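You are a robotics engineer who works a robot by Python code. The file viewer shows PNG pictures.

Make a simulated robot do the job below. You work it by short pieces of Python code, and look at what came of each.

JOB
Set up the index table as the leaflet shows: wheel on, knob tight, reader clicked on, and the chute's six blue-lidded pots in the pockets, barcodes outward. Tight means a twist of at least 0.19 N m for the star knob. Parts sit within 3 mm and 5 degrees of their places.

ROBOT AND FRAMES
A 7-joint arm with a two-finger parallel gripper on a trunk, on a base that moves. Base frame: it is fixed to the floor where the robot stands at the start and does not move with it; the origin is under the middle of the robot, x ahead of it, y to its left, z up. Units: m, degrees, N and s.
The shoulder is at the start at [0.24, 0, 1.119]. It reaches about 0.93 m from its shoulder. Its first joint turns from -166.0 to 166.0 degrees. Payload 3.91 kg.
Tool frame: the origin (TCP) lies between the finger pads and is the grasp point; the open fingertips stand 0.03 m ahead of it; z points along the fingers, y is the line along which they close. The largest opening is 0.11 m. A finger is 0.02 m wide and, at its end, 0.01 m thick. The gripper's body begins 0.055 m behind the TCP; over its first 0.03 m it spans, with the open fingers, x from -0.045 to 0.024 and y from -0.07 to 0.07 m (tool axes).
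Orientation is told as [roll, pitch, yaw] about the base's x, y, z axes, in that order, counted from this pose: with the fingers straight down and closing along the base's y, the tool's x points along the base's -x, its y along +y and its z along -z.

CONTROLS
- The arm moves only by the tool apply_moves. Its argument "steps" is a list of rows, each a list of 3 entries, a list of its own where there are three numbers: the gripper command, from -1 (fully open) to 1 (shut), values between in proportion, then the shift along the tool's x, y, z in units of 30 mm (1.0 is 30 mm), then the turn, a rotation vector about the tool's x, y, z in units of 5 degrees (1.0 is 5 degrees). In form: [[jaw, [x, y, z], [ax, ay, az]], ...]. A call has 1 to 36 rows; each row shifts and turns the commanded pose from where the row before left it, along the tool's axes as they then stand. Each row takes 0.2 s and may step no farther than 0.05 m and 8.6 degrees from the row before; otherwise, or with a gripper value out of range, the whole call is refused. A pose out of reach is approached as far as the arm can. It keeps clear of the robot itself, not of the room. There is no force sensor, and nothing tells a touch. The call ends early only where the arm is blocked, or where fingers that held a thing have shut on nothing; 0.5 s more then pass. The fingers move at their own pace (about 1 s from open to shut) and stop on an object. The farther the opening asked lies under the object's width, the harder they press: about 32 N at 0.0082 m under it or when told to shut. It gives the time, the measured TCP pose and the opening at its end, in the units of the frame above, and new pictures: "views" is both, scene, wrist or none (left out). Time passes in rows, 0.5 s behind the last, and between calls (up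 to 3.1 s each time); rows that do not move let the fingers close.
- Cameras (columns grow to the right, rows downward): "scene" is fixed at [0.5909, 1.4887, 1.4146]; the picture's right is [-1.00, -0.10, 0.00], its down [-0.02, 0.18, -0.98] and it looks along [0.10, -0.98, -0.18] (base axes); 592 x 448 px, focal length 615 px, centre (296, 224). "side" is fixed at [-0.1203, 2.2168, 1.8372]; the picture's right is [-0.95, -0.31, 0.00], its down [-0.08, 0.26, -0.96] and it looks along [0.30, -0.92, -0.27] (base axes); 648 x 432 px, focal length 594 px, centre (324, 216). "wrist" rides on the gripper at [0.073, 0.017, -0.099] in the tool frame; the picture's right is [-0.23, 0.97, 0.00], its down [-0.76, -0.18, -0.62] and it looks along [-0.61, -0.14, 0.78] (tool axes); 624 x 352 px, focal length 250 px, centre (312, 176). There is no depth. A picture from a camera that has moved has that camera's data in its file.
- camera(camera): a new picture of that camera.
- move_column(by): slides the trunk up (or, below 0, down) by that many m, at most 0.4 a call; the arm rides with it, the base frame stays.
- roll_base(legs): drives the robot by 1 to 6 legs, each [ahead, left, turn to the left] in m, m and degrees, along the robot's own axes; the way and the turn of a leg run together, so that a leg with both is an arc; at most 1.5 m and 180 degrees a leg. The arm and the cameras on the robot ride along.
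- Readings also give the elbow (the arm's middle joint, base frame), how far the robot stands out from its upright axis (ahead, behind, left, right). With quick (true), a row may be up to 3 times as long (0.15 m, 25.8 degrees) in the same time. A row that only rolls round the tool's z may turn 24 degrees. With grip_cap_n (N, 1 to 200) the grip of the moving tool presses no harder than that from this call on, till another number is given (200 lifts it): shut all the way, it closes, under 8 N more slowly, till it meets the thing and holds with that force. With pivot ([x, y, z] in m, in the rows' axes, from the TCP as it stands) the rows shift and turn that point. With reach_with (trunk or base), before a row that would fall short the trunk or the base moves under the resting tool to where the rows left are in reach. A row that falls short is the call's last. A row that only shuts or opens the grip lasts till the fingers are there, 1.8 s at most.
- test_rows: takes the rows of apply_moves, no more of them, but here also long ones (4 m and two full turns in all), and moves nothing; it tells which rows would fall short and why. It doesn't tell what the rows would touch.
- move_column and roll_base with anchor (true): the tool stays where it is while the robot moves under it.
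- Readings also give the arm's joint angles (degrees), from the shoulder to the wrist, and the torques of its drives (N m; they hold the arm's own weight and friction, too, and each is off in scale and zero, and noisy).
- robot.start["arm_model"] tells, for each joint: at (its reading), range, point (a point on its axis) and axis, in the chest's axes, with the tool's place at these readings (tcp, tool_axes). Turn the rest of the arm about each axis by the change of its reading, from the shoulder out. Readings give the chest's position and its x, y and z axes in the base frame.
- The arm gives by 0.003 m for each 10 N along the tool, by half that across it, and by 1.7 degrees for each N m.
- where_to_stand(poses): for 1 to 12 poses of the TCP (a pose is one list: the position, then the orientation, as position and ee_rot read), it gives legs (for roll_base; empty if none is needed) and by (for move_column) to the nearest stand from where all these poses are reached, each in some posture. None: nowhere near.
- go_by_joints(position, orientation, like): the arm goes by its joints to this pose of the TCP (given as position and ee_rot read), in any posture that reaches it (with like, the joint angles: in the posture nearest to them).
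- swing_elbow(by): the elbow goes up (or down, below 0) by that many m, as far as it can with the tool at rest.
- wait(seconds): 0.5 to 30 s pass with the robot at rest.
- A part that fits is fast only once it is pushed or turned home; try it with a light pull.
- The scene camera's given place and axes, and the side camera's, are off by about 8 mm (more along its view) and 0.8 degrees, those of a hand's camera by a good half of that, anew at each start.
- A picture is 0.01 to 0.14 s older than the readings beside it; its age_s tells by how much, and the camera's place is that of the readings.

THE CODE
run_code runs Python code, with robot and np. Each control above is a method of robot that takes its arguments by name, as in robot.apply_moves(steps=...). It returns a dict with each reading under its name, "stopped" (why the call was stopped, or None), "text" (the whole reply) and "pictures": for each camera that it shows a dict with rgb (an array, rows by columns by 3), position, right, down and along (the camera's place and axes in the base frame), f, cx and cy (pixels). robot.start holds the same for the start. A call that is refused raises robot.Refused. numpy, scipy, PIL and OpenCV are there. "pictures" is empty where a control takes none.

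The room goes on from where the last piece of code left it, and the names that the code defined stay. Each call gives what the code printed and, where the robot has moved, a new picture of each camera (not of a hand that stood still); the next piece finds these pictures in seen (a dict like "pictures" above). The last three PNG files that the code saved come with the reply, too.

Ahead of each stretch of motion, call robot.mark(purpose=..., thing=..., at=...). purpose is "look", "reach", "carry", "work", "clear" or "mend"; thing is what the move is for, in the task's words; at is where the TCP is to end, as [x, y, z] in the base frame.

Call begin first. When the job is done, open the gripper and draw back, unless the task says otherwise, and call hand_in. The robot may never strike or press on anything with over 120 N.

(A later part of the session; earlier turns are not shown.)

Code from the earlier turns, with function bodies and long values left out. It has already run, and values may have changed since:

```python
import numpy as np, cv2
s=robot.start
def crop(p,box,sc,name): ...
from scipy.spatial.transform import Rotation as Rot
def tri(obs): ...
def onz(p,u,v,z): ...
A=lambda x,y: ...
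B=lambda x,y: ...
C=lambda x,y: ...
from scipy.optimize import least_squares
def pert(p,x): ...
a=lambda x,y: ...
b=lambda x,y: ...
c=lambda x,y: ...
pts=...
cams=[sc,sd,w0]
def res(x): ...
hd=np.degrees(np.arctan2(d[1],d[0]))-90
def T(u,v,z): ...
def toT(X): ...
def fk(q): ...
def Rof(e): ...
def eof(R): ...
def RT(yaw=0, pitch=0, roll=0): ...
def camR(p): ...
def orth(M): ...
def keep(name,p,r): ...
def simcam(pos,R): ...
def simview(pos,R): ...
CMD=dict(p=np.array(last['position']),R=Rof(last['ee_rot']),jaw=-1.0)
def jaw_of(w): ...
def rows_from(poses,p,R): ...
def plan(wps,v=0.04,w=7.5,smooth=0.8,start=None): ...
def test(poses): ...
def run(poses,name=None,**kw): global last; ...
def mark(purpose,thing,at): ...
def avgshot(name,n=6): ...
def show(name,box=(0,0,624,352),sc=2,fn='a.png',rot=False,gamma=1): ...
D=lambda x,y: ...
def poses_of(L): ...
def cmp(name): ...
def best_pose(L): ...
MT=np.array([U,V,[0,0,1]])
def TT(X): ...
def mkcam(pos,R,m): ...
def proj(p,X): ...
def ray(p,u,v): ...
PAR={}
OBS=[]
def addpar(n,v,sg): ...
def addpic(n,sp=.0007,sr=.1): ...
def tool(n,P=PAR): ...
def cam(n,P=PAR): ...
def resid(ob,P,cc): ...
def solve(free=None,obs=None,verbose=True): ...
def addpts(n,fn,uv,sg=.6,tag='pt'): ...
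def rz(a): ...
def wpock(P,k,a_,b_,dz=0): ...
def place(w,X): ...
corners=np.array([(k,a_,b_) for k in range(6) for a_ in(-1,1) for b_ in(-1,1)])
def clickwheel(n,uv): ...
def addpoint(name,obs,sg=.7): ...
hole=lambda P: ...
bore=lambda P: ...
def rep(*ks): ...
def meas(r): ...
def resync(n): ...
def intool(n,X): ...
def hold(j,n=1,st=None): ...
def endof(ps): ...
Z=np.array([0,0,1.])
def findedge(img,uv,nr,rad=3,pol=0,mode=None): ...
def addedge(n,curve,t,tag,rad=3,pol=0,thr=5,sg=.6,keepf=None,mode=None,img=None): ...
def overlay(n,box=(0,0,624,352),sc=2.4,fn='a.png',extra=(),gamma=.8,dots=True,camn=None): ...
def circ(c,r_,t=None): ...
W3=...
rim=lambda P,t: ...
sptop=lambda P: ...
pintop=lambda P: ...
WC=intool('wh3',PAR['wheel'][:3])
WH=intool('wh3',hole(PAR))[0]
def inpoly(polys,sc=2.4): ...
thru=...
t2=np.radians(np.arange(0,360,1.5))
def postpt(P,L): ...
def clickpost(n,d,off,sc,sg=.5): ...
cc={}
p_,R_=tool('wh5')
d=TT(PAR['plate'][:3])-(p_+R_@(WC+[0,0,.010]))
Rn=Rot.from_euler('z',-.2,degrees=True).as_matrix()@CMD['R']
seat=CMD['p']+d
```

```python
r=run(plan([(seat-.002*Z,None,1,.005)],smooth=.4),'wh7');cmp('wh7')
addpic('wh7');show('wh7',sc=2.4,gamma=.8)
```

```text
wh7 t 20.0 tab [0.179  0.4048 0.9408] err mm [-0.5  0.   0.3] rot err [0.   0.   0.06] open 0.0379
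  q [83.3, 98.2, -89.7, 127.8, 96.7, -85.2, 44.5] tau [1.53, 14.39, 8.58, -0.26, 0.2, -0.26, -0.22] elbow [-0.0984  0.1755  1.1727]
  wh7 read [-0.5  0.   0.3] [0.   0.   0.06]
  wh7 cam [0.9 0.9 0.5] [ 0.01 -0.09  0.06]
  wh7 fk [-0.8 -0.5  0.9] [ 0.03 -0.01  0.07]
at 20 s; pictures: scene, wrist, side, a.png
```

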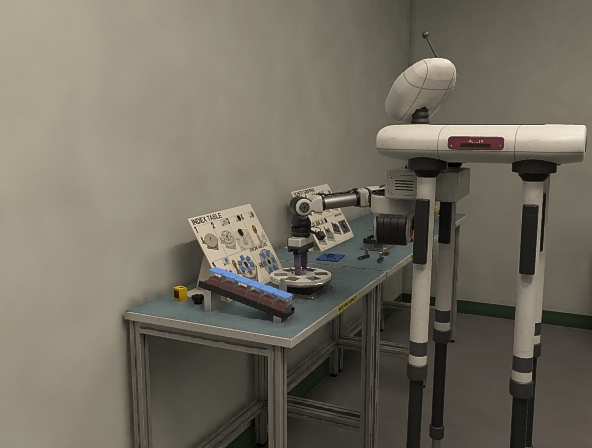

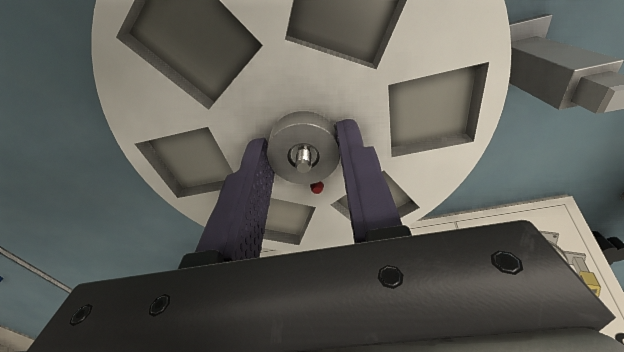

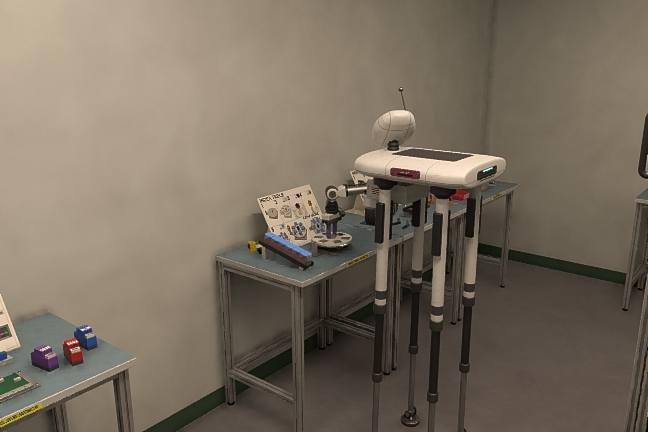

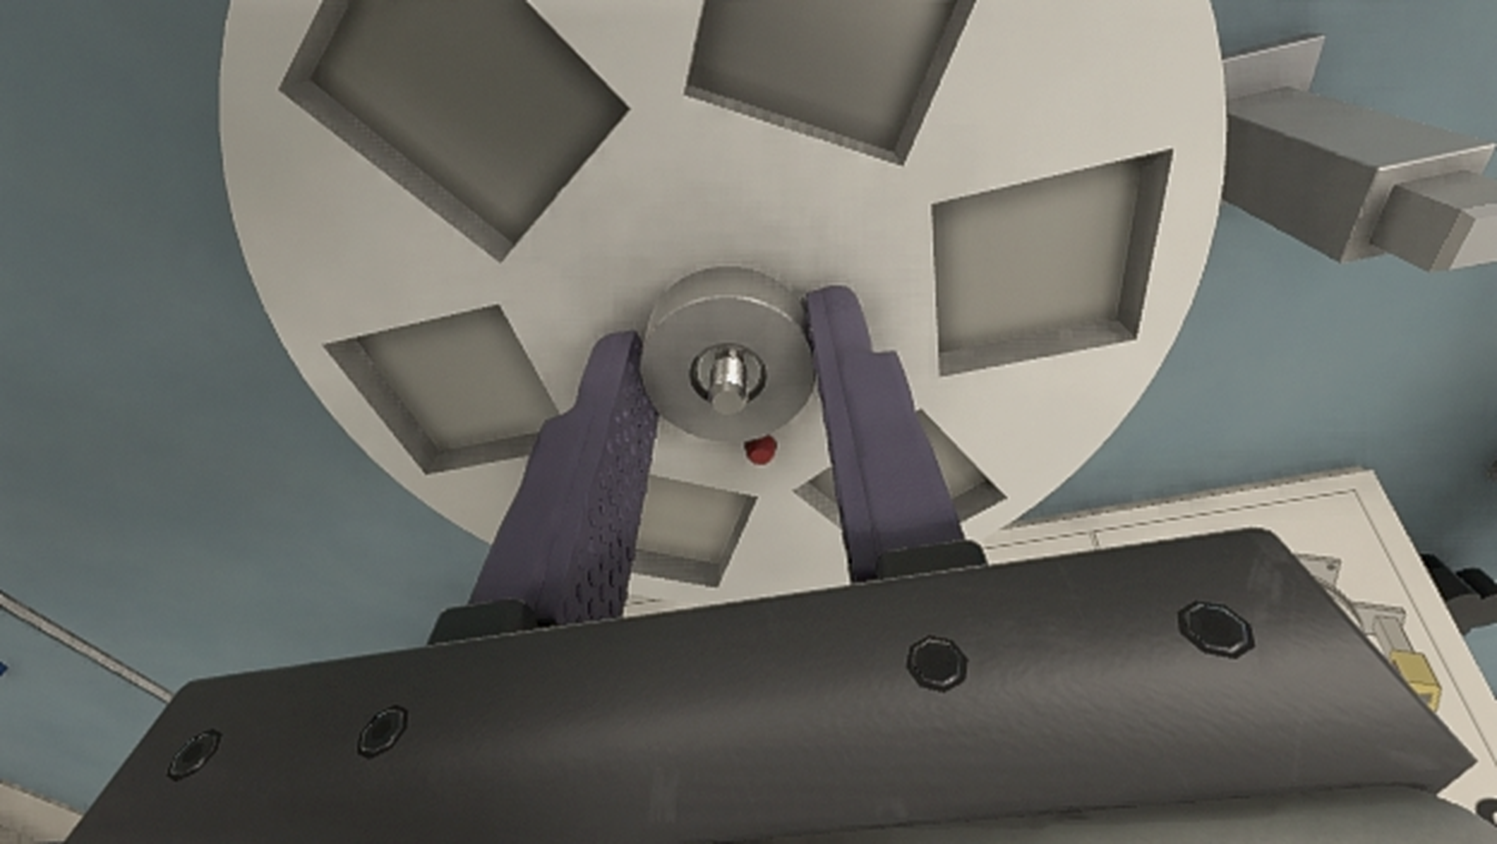

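```python
clickpost('wh6',{(0,-1,-1):(1334,153),(0,-1,1):(1441,129),(0,1,-1):(1303,241),(1,-1,-1):(1350,170),(1,1,-1):(1330,223),(2,-1,-1):(1405,193),(2,-1,1):(1479,176),(2,1,-1):(1381,248),(3,-1,-1):(1416,199),(3,-1,1):(1474,186),(3,1,-1):(1396,245),(3,1,1):(1452,235)},[0,0],2.4)
addpts('wh7',sptop,[(729/2.4,398/2.4)],.5,'sptop');addpts('wh6',sptop,[(728.5/2.4,370/2.4)],.5,'sptop')
addpts('wh6',lambda P:P['Lbl'][None],[(1352/2.4,453/2.4)],.7,'Lbl');addpts('wh7',lambda P:P['Lbl'][None],[(1372/2.4,471/2.4)],.7,'Lbl')
addpar('wheel2',[.179,.405,.909,0],[.02,.02,.02,.1])
def clickwheel2(n,uv):
    uv=np.array(uv,float);pr=proj(cam(n),TT(place(PAR['wheel2'],wpock(PAR,*corners.T))))
    dd=np.linalg.norm(pr[None]-uv[:,None],axis=-1);idx=dd.argmin(1);print(n,np.round(dd.min(1),1));cs=corners[idx]
    addpts(n,lambda P:place(P['wheel2'],wpock(P,*cs.T)),uv,.6,'wc2')
clickwheel2('wh7',W3)
solve(verbose=False);rep('m','plate','pl','post','wheel2','Lbl')
LF=lambda x,y:(cam('leaf'),624-x/3.2,280-y/3.2)
for z in(.872,.878):print('knob lobe',toT(onz(cam('wh5'),1428/2.4,545/2.4,z)),toT(onz(*LF(268,725),z)),toT(onz(*LF(312,712),z)))
# refit the fixed cameras on the now known points
kn={0:[(place(PAR['plate'],[0,0,.034]),a(757,433)),(place(PAR['plate'],[0,.1407,.028]),a(665,492)),(PAR['wheel'][:3],a(953,457)),(PAR['Lbr'],a(672,458)),(PAR['Lknob'],a(597,408)),(PAR['Lread'],a(556,426)),([0,0,.849],a(1190,457)),(toT(np.array(s['position'])-.03*Z),(0,415.5,211))],
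    1:[(place(PAR['plate'],[0,0,.034]),b(733,440)),(place(PAR['plate'],[0,.1407,.012]),b(627,497)),(PAR['wheel'][:3],b(951,450)),(PAR['Lbr'],b(728,445)),(PAR['Lknob'],b(648,396)),(PAR['Lread'],b(603,411))]}
FC=[]
for i in(0,1):
    f_=lambda x:np.r_[np.concatenate([proj(pert(cams[i],x),TT(X))-q[1:] for X,q in kn[i]]),x[:3]/np.radians(.8),x[3:]/.01]
    o2=least_squares(f_,np.zeros(6));FC.append(pert(cams[i],o2.x));print(np.round(o2.fun,1))
for n in['reader_bot','knob_bot','cFL','cBL']:print(n,[toT(onz(FC[i],u,v,.849)) for i,u,v in pts[n] if i<2])
for n in['reader_top','pot_low','pot_high','l_tl','l_tr']:X,e=tri([(FC[i],u,v) for i,u,v in pts[n] if i<2]);print(n,toT(X),e[0])
X,e=tri([(FC[0],*a(500,118)[1:]),(FC[1],*b(595,146)[1:]),LF(1412,60)]);print('l_tr',toT(X),e)
nrm=np.cross(PAR['Lbl']-PAR['Lbr'],PAR['Lknob']-PAR['Lbr']);nrm/=np.linalg.norm(nrm);print(nrm)
o_,d_=ray(*LF(302,285));o_=toT(o_);d_=MT@d_;print('leaflet left edge',o_+d_*((PAR['Lbr']-o_)@nrm)/(d_@nrm))
for z in(.92,.94):print('chute top end',toT(onz(*LF(135,703),z)))
crop(seen['scene'],(165,255,305,330),10,'a.png');crop(s['pictures']['side'],(240,222,330,278),14,'b.png')
```

```text
wh7 [2.4 1.4 0.8 1.7 0.7 0.8 2.  2.1 0.3 0.8 1.5 0.5 1.1 1.4 1.6 0.9]
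m [-0.0005 -0.0058  0.0027 -0.0024  0.004   0.01   -0.0044 -0.0009] +- [0.0012 0.0013 0.0016 0.0005 0.0003 0.0009 0.0026 0.0012]
plate [0.1786 0.4056 0.8992 0.0026] +- [0.0006 0.0004 0.0009 0.0035]
pl [0.1054 0.0339 0.0151] +- [0.0003 0.0004 0.0006]
post [0.1402 0.0123 0.0098 0.0059 0.0143 0.0012 0.0016] +- [0.0008 0.0009 0.0001 0.0001 0.0002 0.0001 0.0002]
wheel2 [0.1791 0.4049 0.91   0.01  ] +- [0.0007 0.0004 0.001  0.0025]
Lbl [0.3257 0.6324 0.8569] +- [0.002  0.0021 0.0019]
knob lobe [0.4158 0.7087 0.872 ] [0.4065 0.7051 0.872 ] [0.4116 0.6903 0.872 ]
knob lobe [0.4063 0.7    0.878 ] [0.402  0.6991 0.878 ] [0.407  0.6846 0.878 ]
[ 0.2  0.5  0.  -0.4 -0.   0.1  1.1  0.6  0.1 -0.5 -0.4 -0.2 -0.9  0.2
 -0.1 -0.5 -1.6  0.3 -0.2 -0.1 -0.4  0.7]
[-0.1 -0.2  0.2  1.1 -0.1  0.1 -0.4 -0.9  0.4 -0.3  0.   0.2 -0.2  0.
  0.5  0.   0.1 -0.2]
reader_bot [array([0.4786, 0.6874, 0.849 ]), array([0.4766, 0.6902, 0.849 ])]
knob_bot [array([0.4106, 0.6879, 0.849 ]), array([0.4166, 0.6918, 0.849 ])]
cFL [array([-0.0003,  0.847 ,  0.849 ]), array([-0.0064,  0.8541,  0.849 ])]
cBL [array([0.5556, 0.868 , 0.849 ]), array([0.5576, 0.8604, 0.849 ])]
reader_top [0.4833 0.6811 0.8934] 0.001161502851202598
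pot_low [0.0848 0.7212 0.9261] 0.0008630580542003241
pot_high [0.3199 0.7149 0.9759] 0.0015957877104099585
l_tl [0.474  0.644  1.1149] 0.0023123636860179586
l_tr [0.4919 0.2135 1.1113] 0.0013649906597575855
l_tr [0.4864 0.2217 1.1139] [0.002508402509349917, 0.0009597001569127592, 0.0017657126424723323]
[ 0.8612  0.0229 -0.5078]
leaflet left edge [0.4447 0.6356 1.0589]
chute top end [0.383  0.7143 0.92  ]
chute top end [0.3669 0.6898 0.94  ]
at 20 s; pictures: a.png, b.png
```

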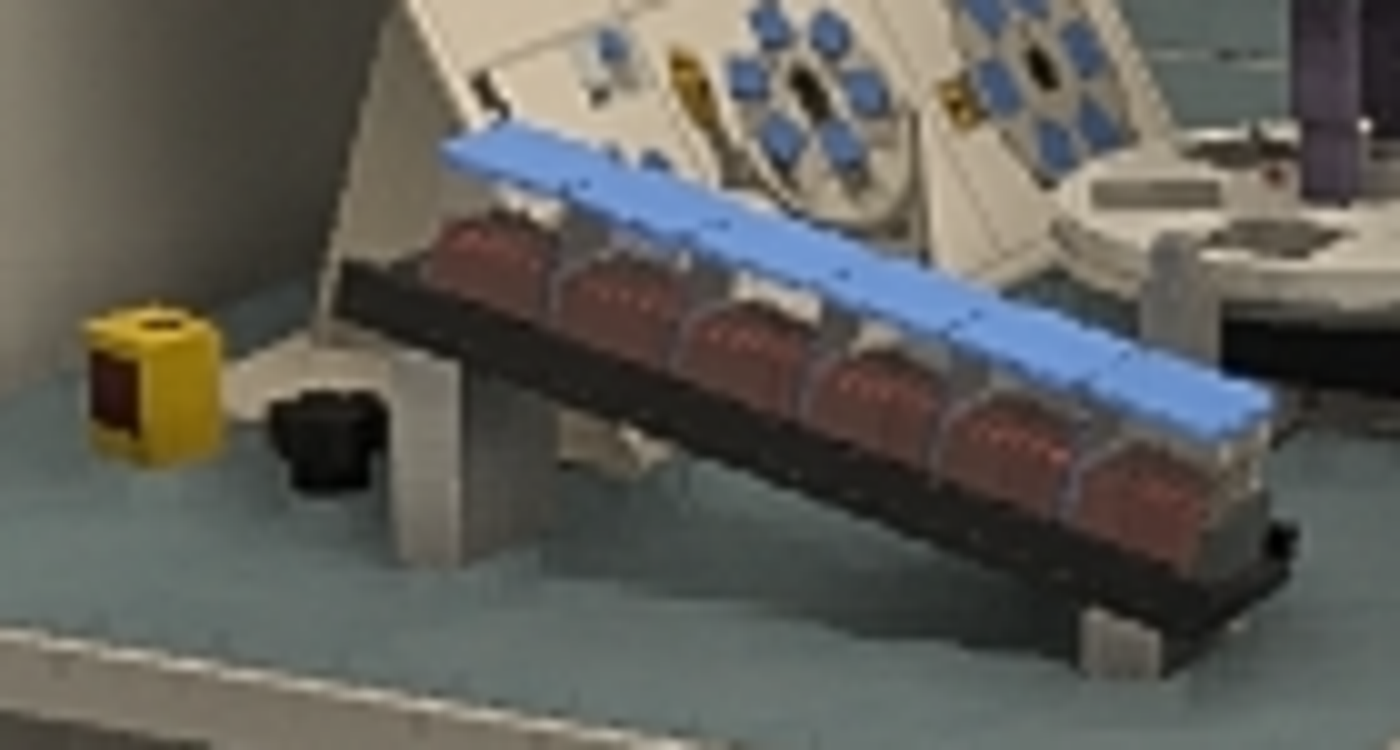

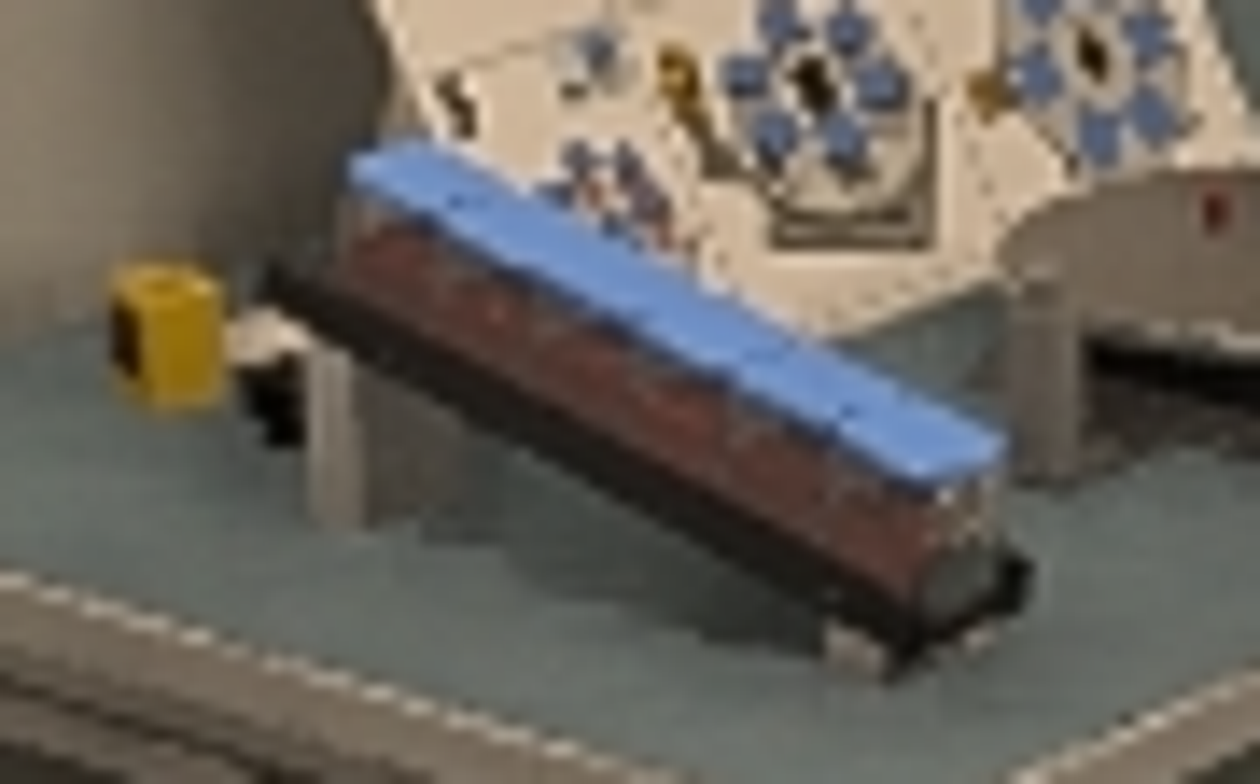

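```python
tc=cam('tool')
def onax(c_,u,v,ax,val):o_,d_=ray(c_,u,v);return o_+d_*(val-o_[ax])/d_[ax]
for nme,(x,y) in dict(bl=(188,682),br=(1272,528),br_top=(1476,762),rail_r=(1393,570),rail_r2=(1478,695),car_r=(1300,490),car_l=(215,645),l_top=(65,843)).items():
    print(nme,onax(tc,x/2.4,y/2.4,0,.024),onax(tc,x/2.4,y/2.4,0,.012),onax(tc,x/2.4,y/2.4,2,-.055))
# side profile from the start picture
p0=np.array(s['position']);R_=Rof(s['ee_rot'])
def prof(c_,u,v,p0,R_,ax=1):o_,d_=ray(c_,u,v);o_=R_.T@(o_-p0);d_=R_.T@d_;return o_-d_*o_[ax]/d_[ax]
for nme,(x,y) in dict(tip=(180,510),fing_top=(180,400),body_lo=(220,378),white_lo=(222,345),white_hi=(222,305),motor_lo=(106,366),motor_hi=(106,310),flangeL=(125,265),flangeR=(230,265),cam_lo=(312,308),cam_out=(336,285),cam_hi=(305,240),cam_in=(280,280),j6=(158,138),j6top=(160,87),j6L=(118,138),armtop=(260,120),armbot=(240,210)).items():
    print(nme,prof(FC[0],x/5+380,y/5+110,p0,R_))
crop(seen['scene'],(270,170,400,290),8,'a.png');crop(seen['side'],(305,165,385,255),11,'b.png')
```

```text
bl [ 0.024  -0.0519 -0.0564] [ 0.012  -0.0707 -0.048 ] [ 0.022  -0.0551 -0.055 ]
br [ 0.024   0.0544 -0.0562] [ 0.012   0.0629 -0.0477] [ 0.0223  0.0555 -0.055 ]
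br_top [ 0.024   0.0541 -0.0742] [ 0.012   0.0627 -0.0704] [-0.0364  0.0971 -0.055 ]
rail_r [ 0.024   0.0594 -0.0613] [ 0.012   0.0693 -0.0541] [ 0.0134  0.0681 -0.055 ]
rail_r2 [ 0.024   0.0573 -0.0705] [ 0.012   0.0666 -0.0658] [-0.0152  0.0878 -0.055 ]
car_r [ 0.024   0.0586 -0.0528] [ 0.012   0.0683 -0.0435] [ 0.0269  0.0563 -0.055 ]
car_l [ 0.024  -0.0521 -0.0521] [ 0.012  -0.0709 -0.0425] [ 0.0277 -0.0462 -0.055 ]
l_top [ 0.024  -0.0521 -0.0712] [ 0.012  -0.071  -0.0666] [-0.0182 -0.1185 -0.055 ]
tip [0.0019 0.     0.0349]
fing_top [-0.0009  0.     -0.0366]
body_lo [ 0.0238  0.     -0.0513]
white_lo [ 0.0242  0.     -0.0725]
white_hi [ 0.0231  0.     -0.0981]
motor_lo [-0.0488  0.     -0.0577]
motor_hi [-0.0501  0.     -0.0938]
flangeL [-0.0391  0.     -0.1227]
flangeR [ 0.0271  0.     -0.1237]
cam_lo [ 0.0798  0.     -0.0971]
cam_out [ 0.0941  0.     -0.1119]
cam_hi [ 0.0734  0.     -0.1402]
cam_in [ 0.0589  0.     -0.1146]
j6 [-0.0213  0.     -0.2035]
j6top [-0.0213  0.     -0.2355]
j6L [-0.0464  0.     -0.2032]
armtop [ 0.042   0.     -0.2154]
armbot [ 0.0319  0.     -0.1586]
at 20 s; pictures: a.png, b.png
```

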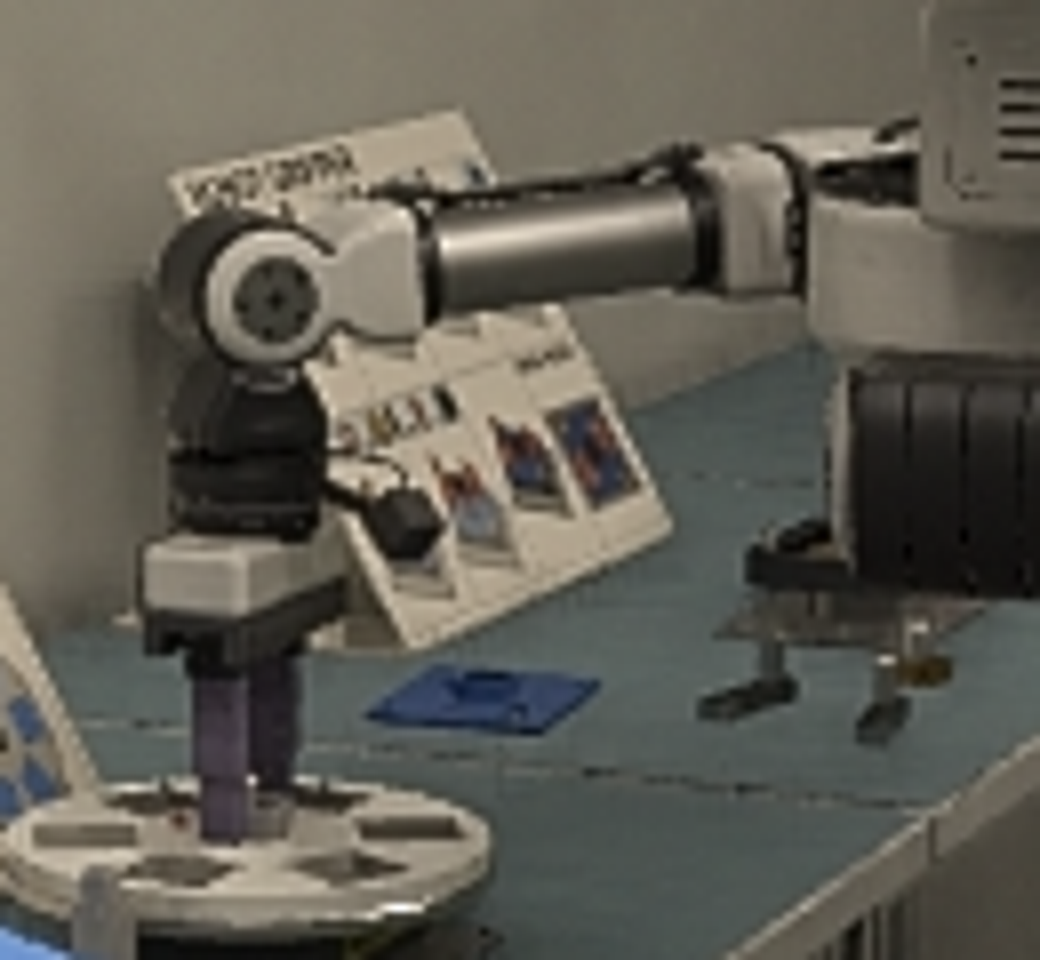

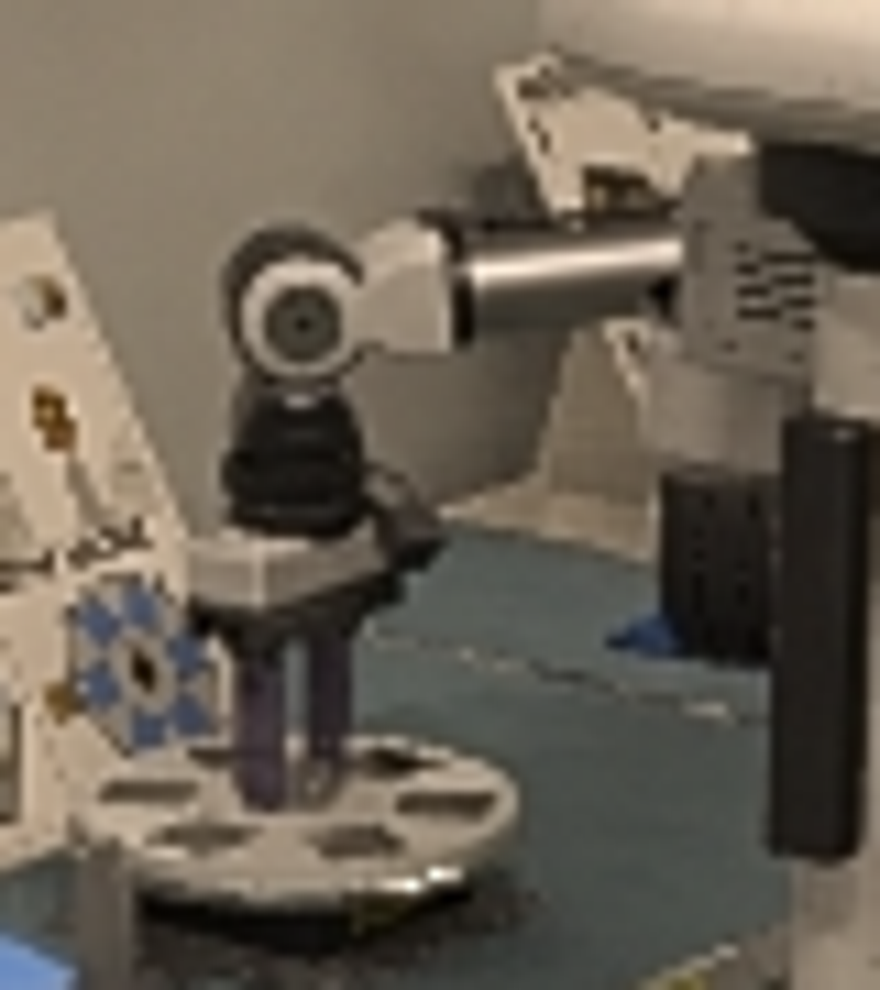

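```python
mark("clear","wheel",CMD['p']+.05*Z)
j=jaw_of(.06)
ps_=hold(j,1);ps_+=plan([(CMD['p']+.045*Z,None,j,.025),(T(.195,.45,1.03),RT(-6),j,.04)],start=endof(ps_),smooth=.6)
r=run(ps_,'k0')
mark("reach","star knob",T(.413,.68,.895))
r=run(plan([(T(.27,.66,1.07),RT(-28),j)]),'k1');cmp('k1');print(r['text'])
show('k0',fn='a.png',sc=2.4,gamma=.8);show('k1',fn='b.png',sc=2.4,gamma=.8)
```

```text
k0 t 22.0 tab [0.1949 0.4494 1.0272] err mm [-0.3 -0.5 -2.8] rot err [-0.22 -0.    0.06] open 0.0596
  q [77.0, 105.7, -79.1, 124.4, 108.8, -89.9, 55.5] tau [1.58, 13.78, 8.13, -2.13, 0.06, -0.17, -0.18] elbow [-0.0682  0.1988  1.2236]
k1 t 24.0 tab [0.2705 0.6619 1.0691] err mm [ 1.1  1.6 -0.9] rot err [ 0.08  0.21 -0.24] open 0.0596
  q [39.3, 108.9, -81.2, 104.7, 110.7, -93.4, 96.3] tau [0.91, 16.98, 8.93, -2.2, 0.05, -0.07, -0.02] elbow [0.1052 0.3391 1.2442]
  k1 read [ 1.1  1.6 -0.9] [ 0.08  0.21 -0.24]
  k1 cam [2.3 0.8 0.3] [-0.02  0.09 -0.2 ]
  k1 fk [ 1.1  1.  -1.3] [ 0.05  0.2  -0.2 ]
time: 24.0
position: [0.9379, -0.3495, 1.0691]
ee_rot: [-0.1, 0.2, -48.5]
opening: 0.0596
joint angles: [39.3, 108.9, -81.2, 104.7, 110.7, -93.4, 96.3]
joint torques: [0.91, 16.98, 8.93, -2.2, 0.05, -0.07, -0.02]
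elbow: [0.671, -0.5951, 1.2442]
joints allow a turn about the tool's z of: [80.0, -270.0]
trunk travel left (down, up): [-0.634, 0.048]
robot x, y, heading: [0.2424, -0.2384, -19.7]
stands out: [0.74, 0.34, 0.34, 0.34]
chest position: [0.3744, -0.288, 1.1189]
chest axes: [[0.9418, -0.3362, -0.0001], [0.3362, 0.9418, 0.0], [0.0001, 0.0, 1.0]]
at 24 s; pictures: scene, wrist, side, a.png, b.png
```

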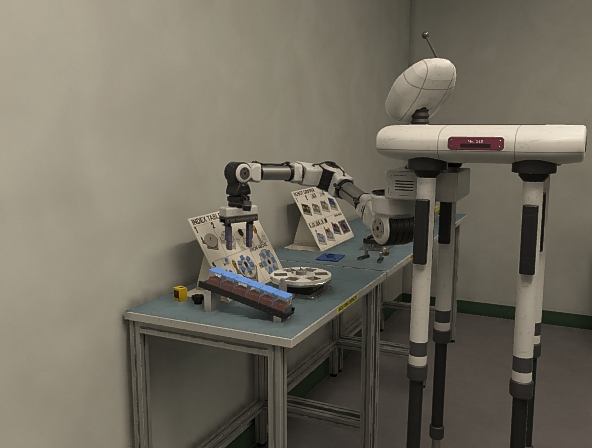

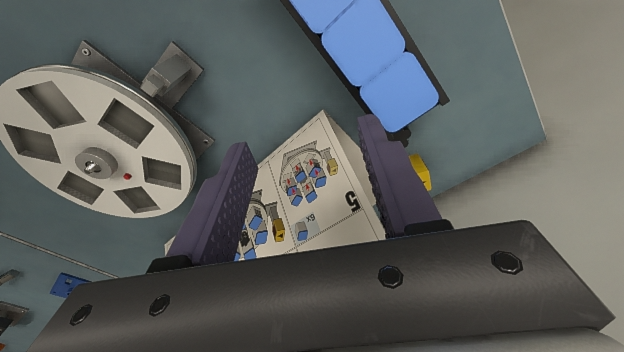

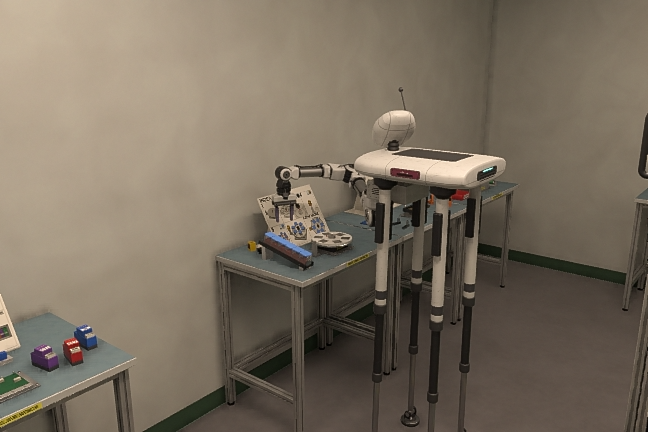

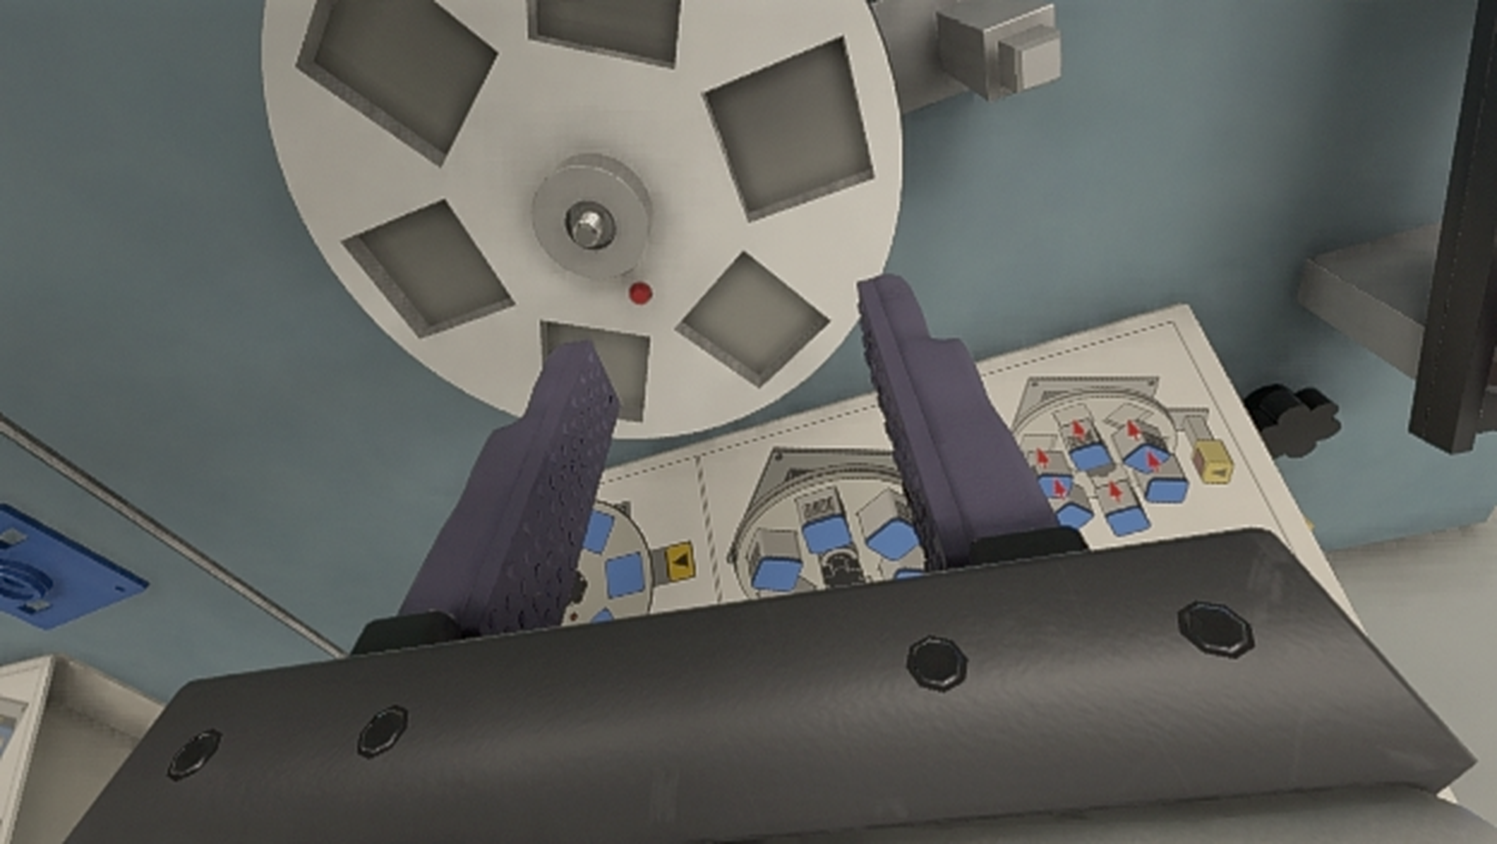

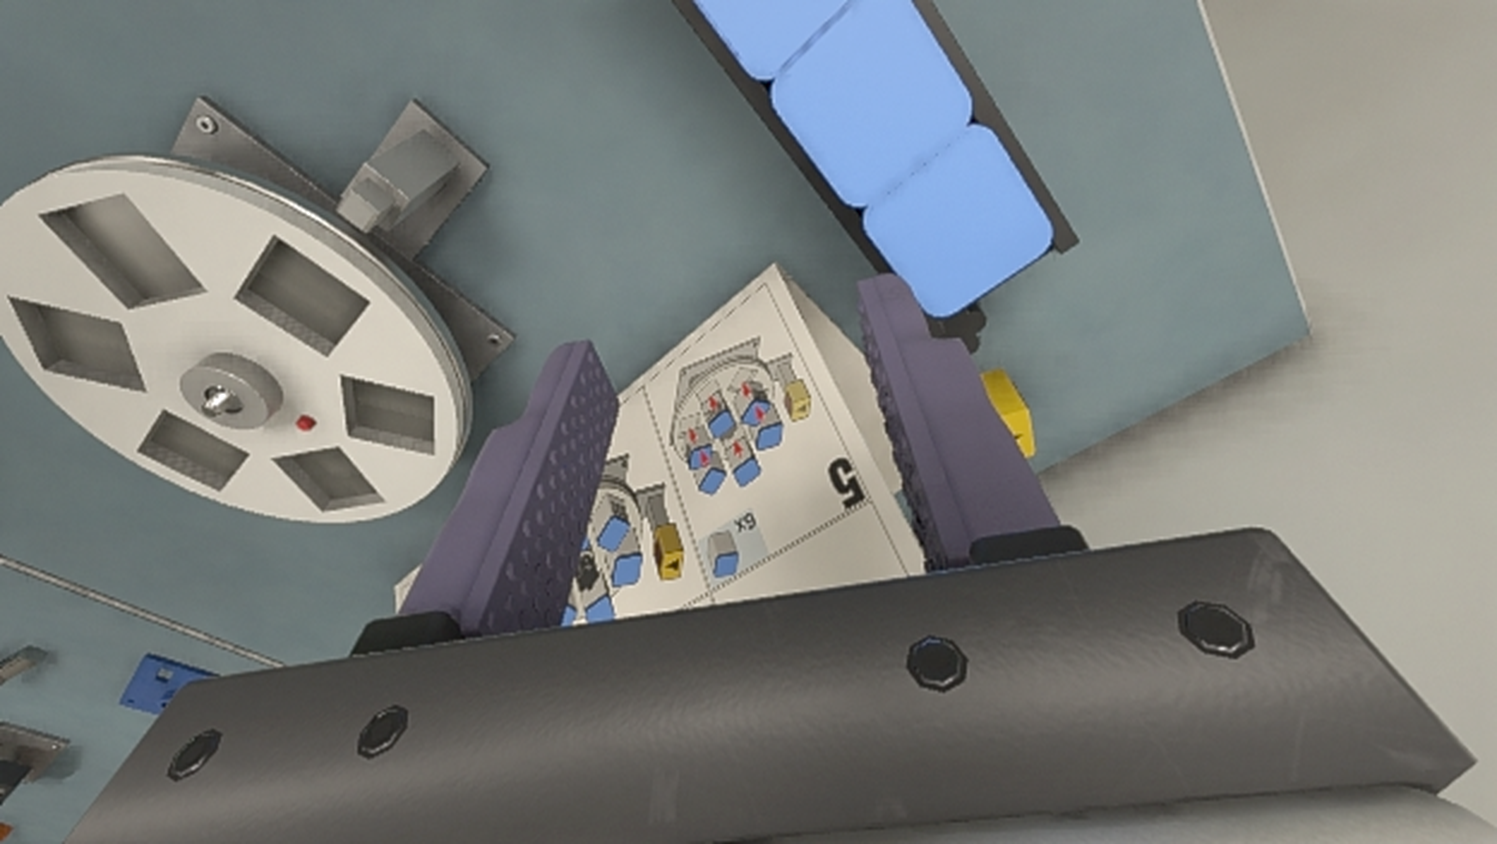

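```python
addpic('k0');addpic('k1')
clickwheel2('k0',np.array([(295,66),(441,167),(499,54),(528,42),(676,69),(702,93),(844,35),(875,178),(750,223),(744,251),(674,328),(760,388),(831,321),(650,337),(541,321),(515,304),(420,338),(341,241),(445,198)])/2.4)
clickwheel2('k1',np.array([(38,215),(126,194),(207,291),(130,309),(274,235),(233,296),(330,356),(371,303),(341,375),(434,397),(435,455),(347,433),(272,458),(330,447),(385,502),(329,511),(164,409),(249,456),(220,491),(136,451),(7,296),(121,324),(147,392),(46,371)])/2.4)
addpts('k0',lambda P:P['Lbl'][None],[(1187/2.4,305/2.4)],.7,'Lbl');addpts('k1',lambda P:P['Lbl'][None],[(777/2.4,263/2.4)],.7,'Lbl')
addpts('k0',lambda P:P['Lread'][None],[(680/2.4,561/2.4)],.7,'Lread');addpts('k0',lambda P:P['bluehole'][None],[(118/2.4,588/2.4)],.7,'bluehole')
addpts('k0',sptop,[(585/2.4,234/2.4)],.5,'sptop');addpts('k0',pintop,[(639/2.4,296/2.4)],.5,'pintop')
clickpost('k0',{(0,-1,-1):(982,32),(0,-1,1):(1054,4),(0,1,-1):(987,101),(3,-1,-1):(1019,55),(3,-1,1):(1057,40),(3,1,-1):(1021,90),(3,1,1):(1058,76)},[0,0],2.4)
solve(verbose=False);rep('m','plate','pl','post','wheel2','ws','Lbl','@k0','@k1')
K=lambda n,x,y:(cam(n),x/2.4,y/2.4)
X,e=tri([K('k0',1462,452),LF(135,703)]);print('rail end right',toT(X),e)
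X,e=tri([K('k1',1079,241),(FC[0],165+34.3,255+26.2)]);print('rail end left',toT(X),e)
X,e=tri([K('k1',1058,245),(FC[0],165+44.0,255+14.8),(FC[1],240+348/14,222+162/14)]);print('lid far left',toT(X),e)
X,e=tri([K('k1',934,324),(FC[0],165+51.0,255+12.0),(FC[1],240+415/14,222+140/14)]);print('lid far right',toT(X),e)
X,e=tri([K('k0',1340,426),K('wh5',1429,549),LF(268,728)]);print('lobe',toT(X),e)
print('base strip',toT(onz(*K('k1',862,352),.85)),toT(onz(*K('k1',790,278),.85)),'table corner',toT(onz(*K('k1',1310,333),.849)))
show('k0',(505,145,575,205),14,'a.png',gamma=.5)
tgt=T(.405,.725,1.04);Rk=RT(-80,0,-8);print(Rk[:,2]@MT.T)
ps_=plan([(T(.36,.715,1.07),RT(-65,0,-6)),(tgt,Rk)]);test(ps_)
```

```text
k0 [2.  1.6 0.8 0.2 1.2 1.3 1.1 1.  1.  0.7 1.6 1.4 1.1 1.1 0.7 1.7 1.6 1.5
 1.5]
k1 [0.7 1.5 0.3 1.1 1.  1.  1.9 0.9 1.  0.3 0.5 1.5 0.7 3.5 0.3 2.9 0.3 1.
 0.5 0.4 0.2 0.6 0.4 0.7]
m [-0.0009 -0.0058  0.003  -0.0023  0.004   0.0099 -0.0028 -0.0001] +- [0.001  0.0012 0.0013 0.0005 0.0002 0.0009 0.0023 0.0011]
plate [0.1788 0.4055 0.899  0.0038] +- [0.0005 0.0003 0.0009 0.0023]
pl [0.1053 0.0337 0.015 ] +- [0.0002 0.0004 0.0006]
post [0.1394 0.0131 0.0097 0.0059 0.0142 0.0011 0.0016] +- [0.0005 0.0007 0.0001 0.0001 0.0002 0.0001 0.0002]
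wheel2 [0.179  0.4052 0.9098 0.0085] +- [0.0005 0.0004 0.0009 0.0018]
ws [0.105  0.07   0.0225 0.0215 0.0327 0.004  0.018  0.014  0.0085 0.008 ] +- [0.01   0.0001 0.0001 0.0001 0.0002 0.01   0.01   0.0005 0.01   0.01  ]
Lbl [0.3286 0.6349 0.8543] +- [0.0009 0.0008 0.0011]
@k0 [ 0.0003 -0.001   0.002   0.0003  0.      0.0008] +- [0.0013 0.0015 0.0011 0.0003 0.0004 0.0004]
@k1 [ 0.0001  0.0004  0.0001 -0.0005  0.0001  0.0002] +- [0.0015 0.0015 0.0013 0.0005 0.0006 0.0006]
rail end right [0.3682 0.6918 0.9399] [0.0013929531084095142, 0.0013929531084093693]
rail end left [0.3637 0.7474 0.9421] [0.0011924716337944278, 0.0011924716337945501]
lid far left [0.3353 0.7359 0.9793] [0.00142488652981171, 0.001702987111165724, 0.0007821299802173557]
lid far right [0.3383 0.6942 0.9772] [0.0015392745077267567, 0.0017609622946059091, 0.0032017122423736127]
lobe [0.3952 0.6887 0.8886] [0.003399250462874519, 0.001990660404932406, 0.0018476742616468425]
base strip [0.4082 0.6364 0.85  ] [0.3421 0.6341 0.85  ] table corner [0.5735 0.8423 0.849 ]
[-0.     -0.1392 -0.9903]
9 rows: every row is in reach
at 24 s; pictures: scene, wrist, side, a.png
```

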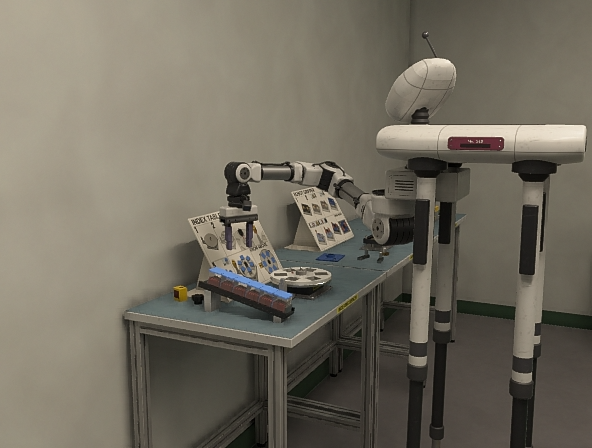

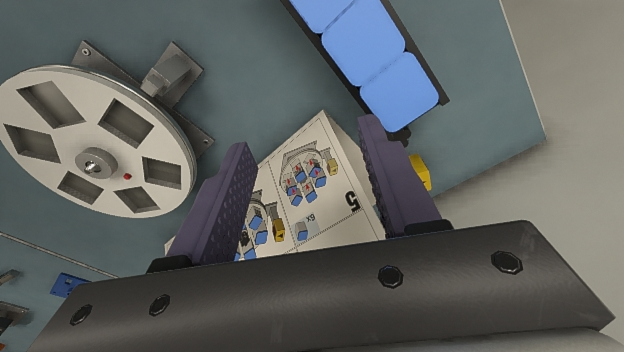

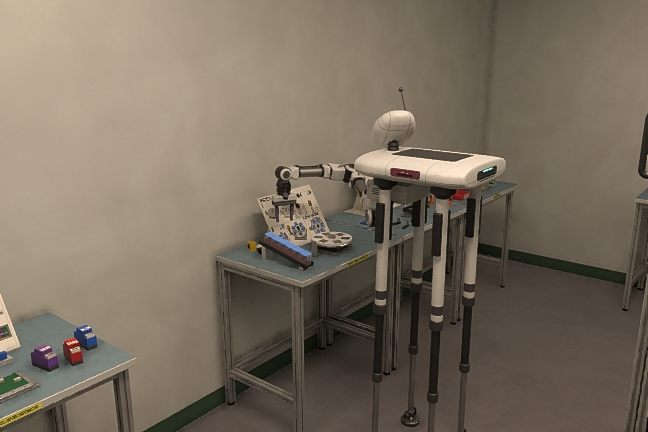

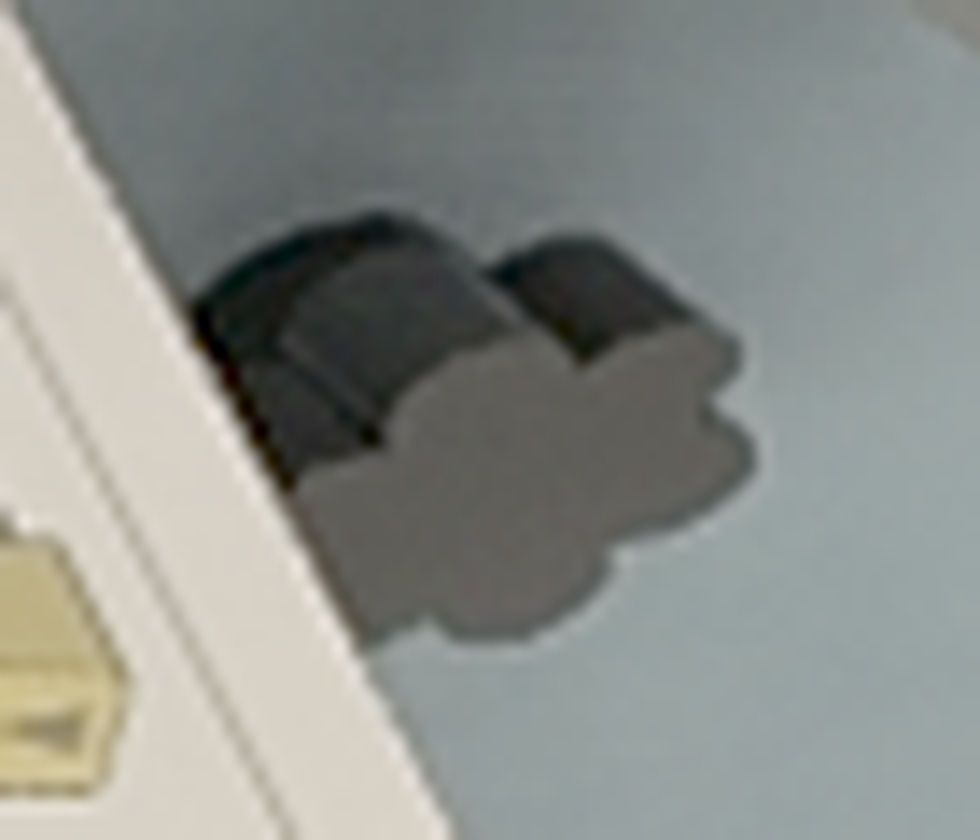

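```python
tgt=T(.415,.715,1.035);Rk=RT(-80,0,-8)
r=run(plan([(T(.37,.712,1.07),RT(-65,0,-6)),(tgt,Rk)]),'k2');cmp('k2');print(r['text'])
avgshot('k2');addpic('k2');show('k2',fn='a.png',sc=2.4,gamma=.7)
```

```text
k2 t 26.1 tab [0.4154 0.7158 1.037 ] err mm [0.7 0.6 2. ] rot err [0.09 0.09 0.05] open 0.0596
  q [13.0, 108.4, -99.2, 64.7, 105.5, -96.1, 130.4] tau [1.12, 21.97, 8.2, -1.44, -0.06, -0.25, -0.08] elbow [0.1612 0.4873 1.2284]
  k2 read [0.7 0.6 2. ] [0.09 0.09 0.05]
  k2 cam [1.4 0.1 0.5] [0.09 0.07 0.02]
  k2 fk [1.2 0.  0.8] [0.05 0.1  0.14]
time: 26.1
position: [1.0925, -0.3492, 1.037]
ee_rot: [-1.5, -7.8, -100.1]
opening: 0.0596
joint angles: [13.0, 108.4, -99.2, 64.7, 105.5, -96.1, 130.4]
joint torques: [1.12, 21.97, 8.2, -1.44, -0.06, -0.25, -0.08]
elbow: [0.7749, -0.4755, 1.2284]
joints allow a turn about the tool's z of: [40.0, -300.0]
trunk travel left (down, up): [-0.634, 0.048]
robot x, y, heading: [0.2423, -0.2384, -19.7]
stands out: [0.897, 0.34, 0.34, 0.34]
chest position: [0.3743, -0.288, 1.119]
chest axes: [[0.9418, -0.3362, 0.0], [0.3362, 0.9418, 0.0], [0.0, 0.0, 1.0]]
at 26 s; pictures: scene, wrist, side, a.png
```

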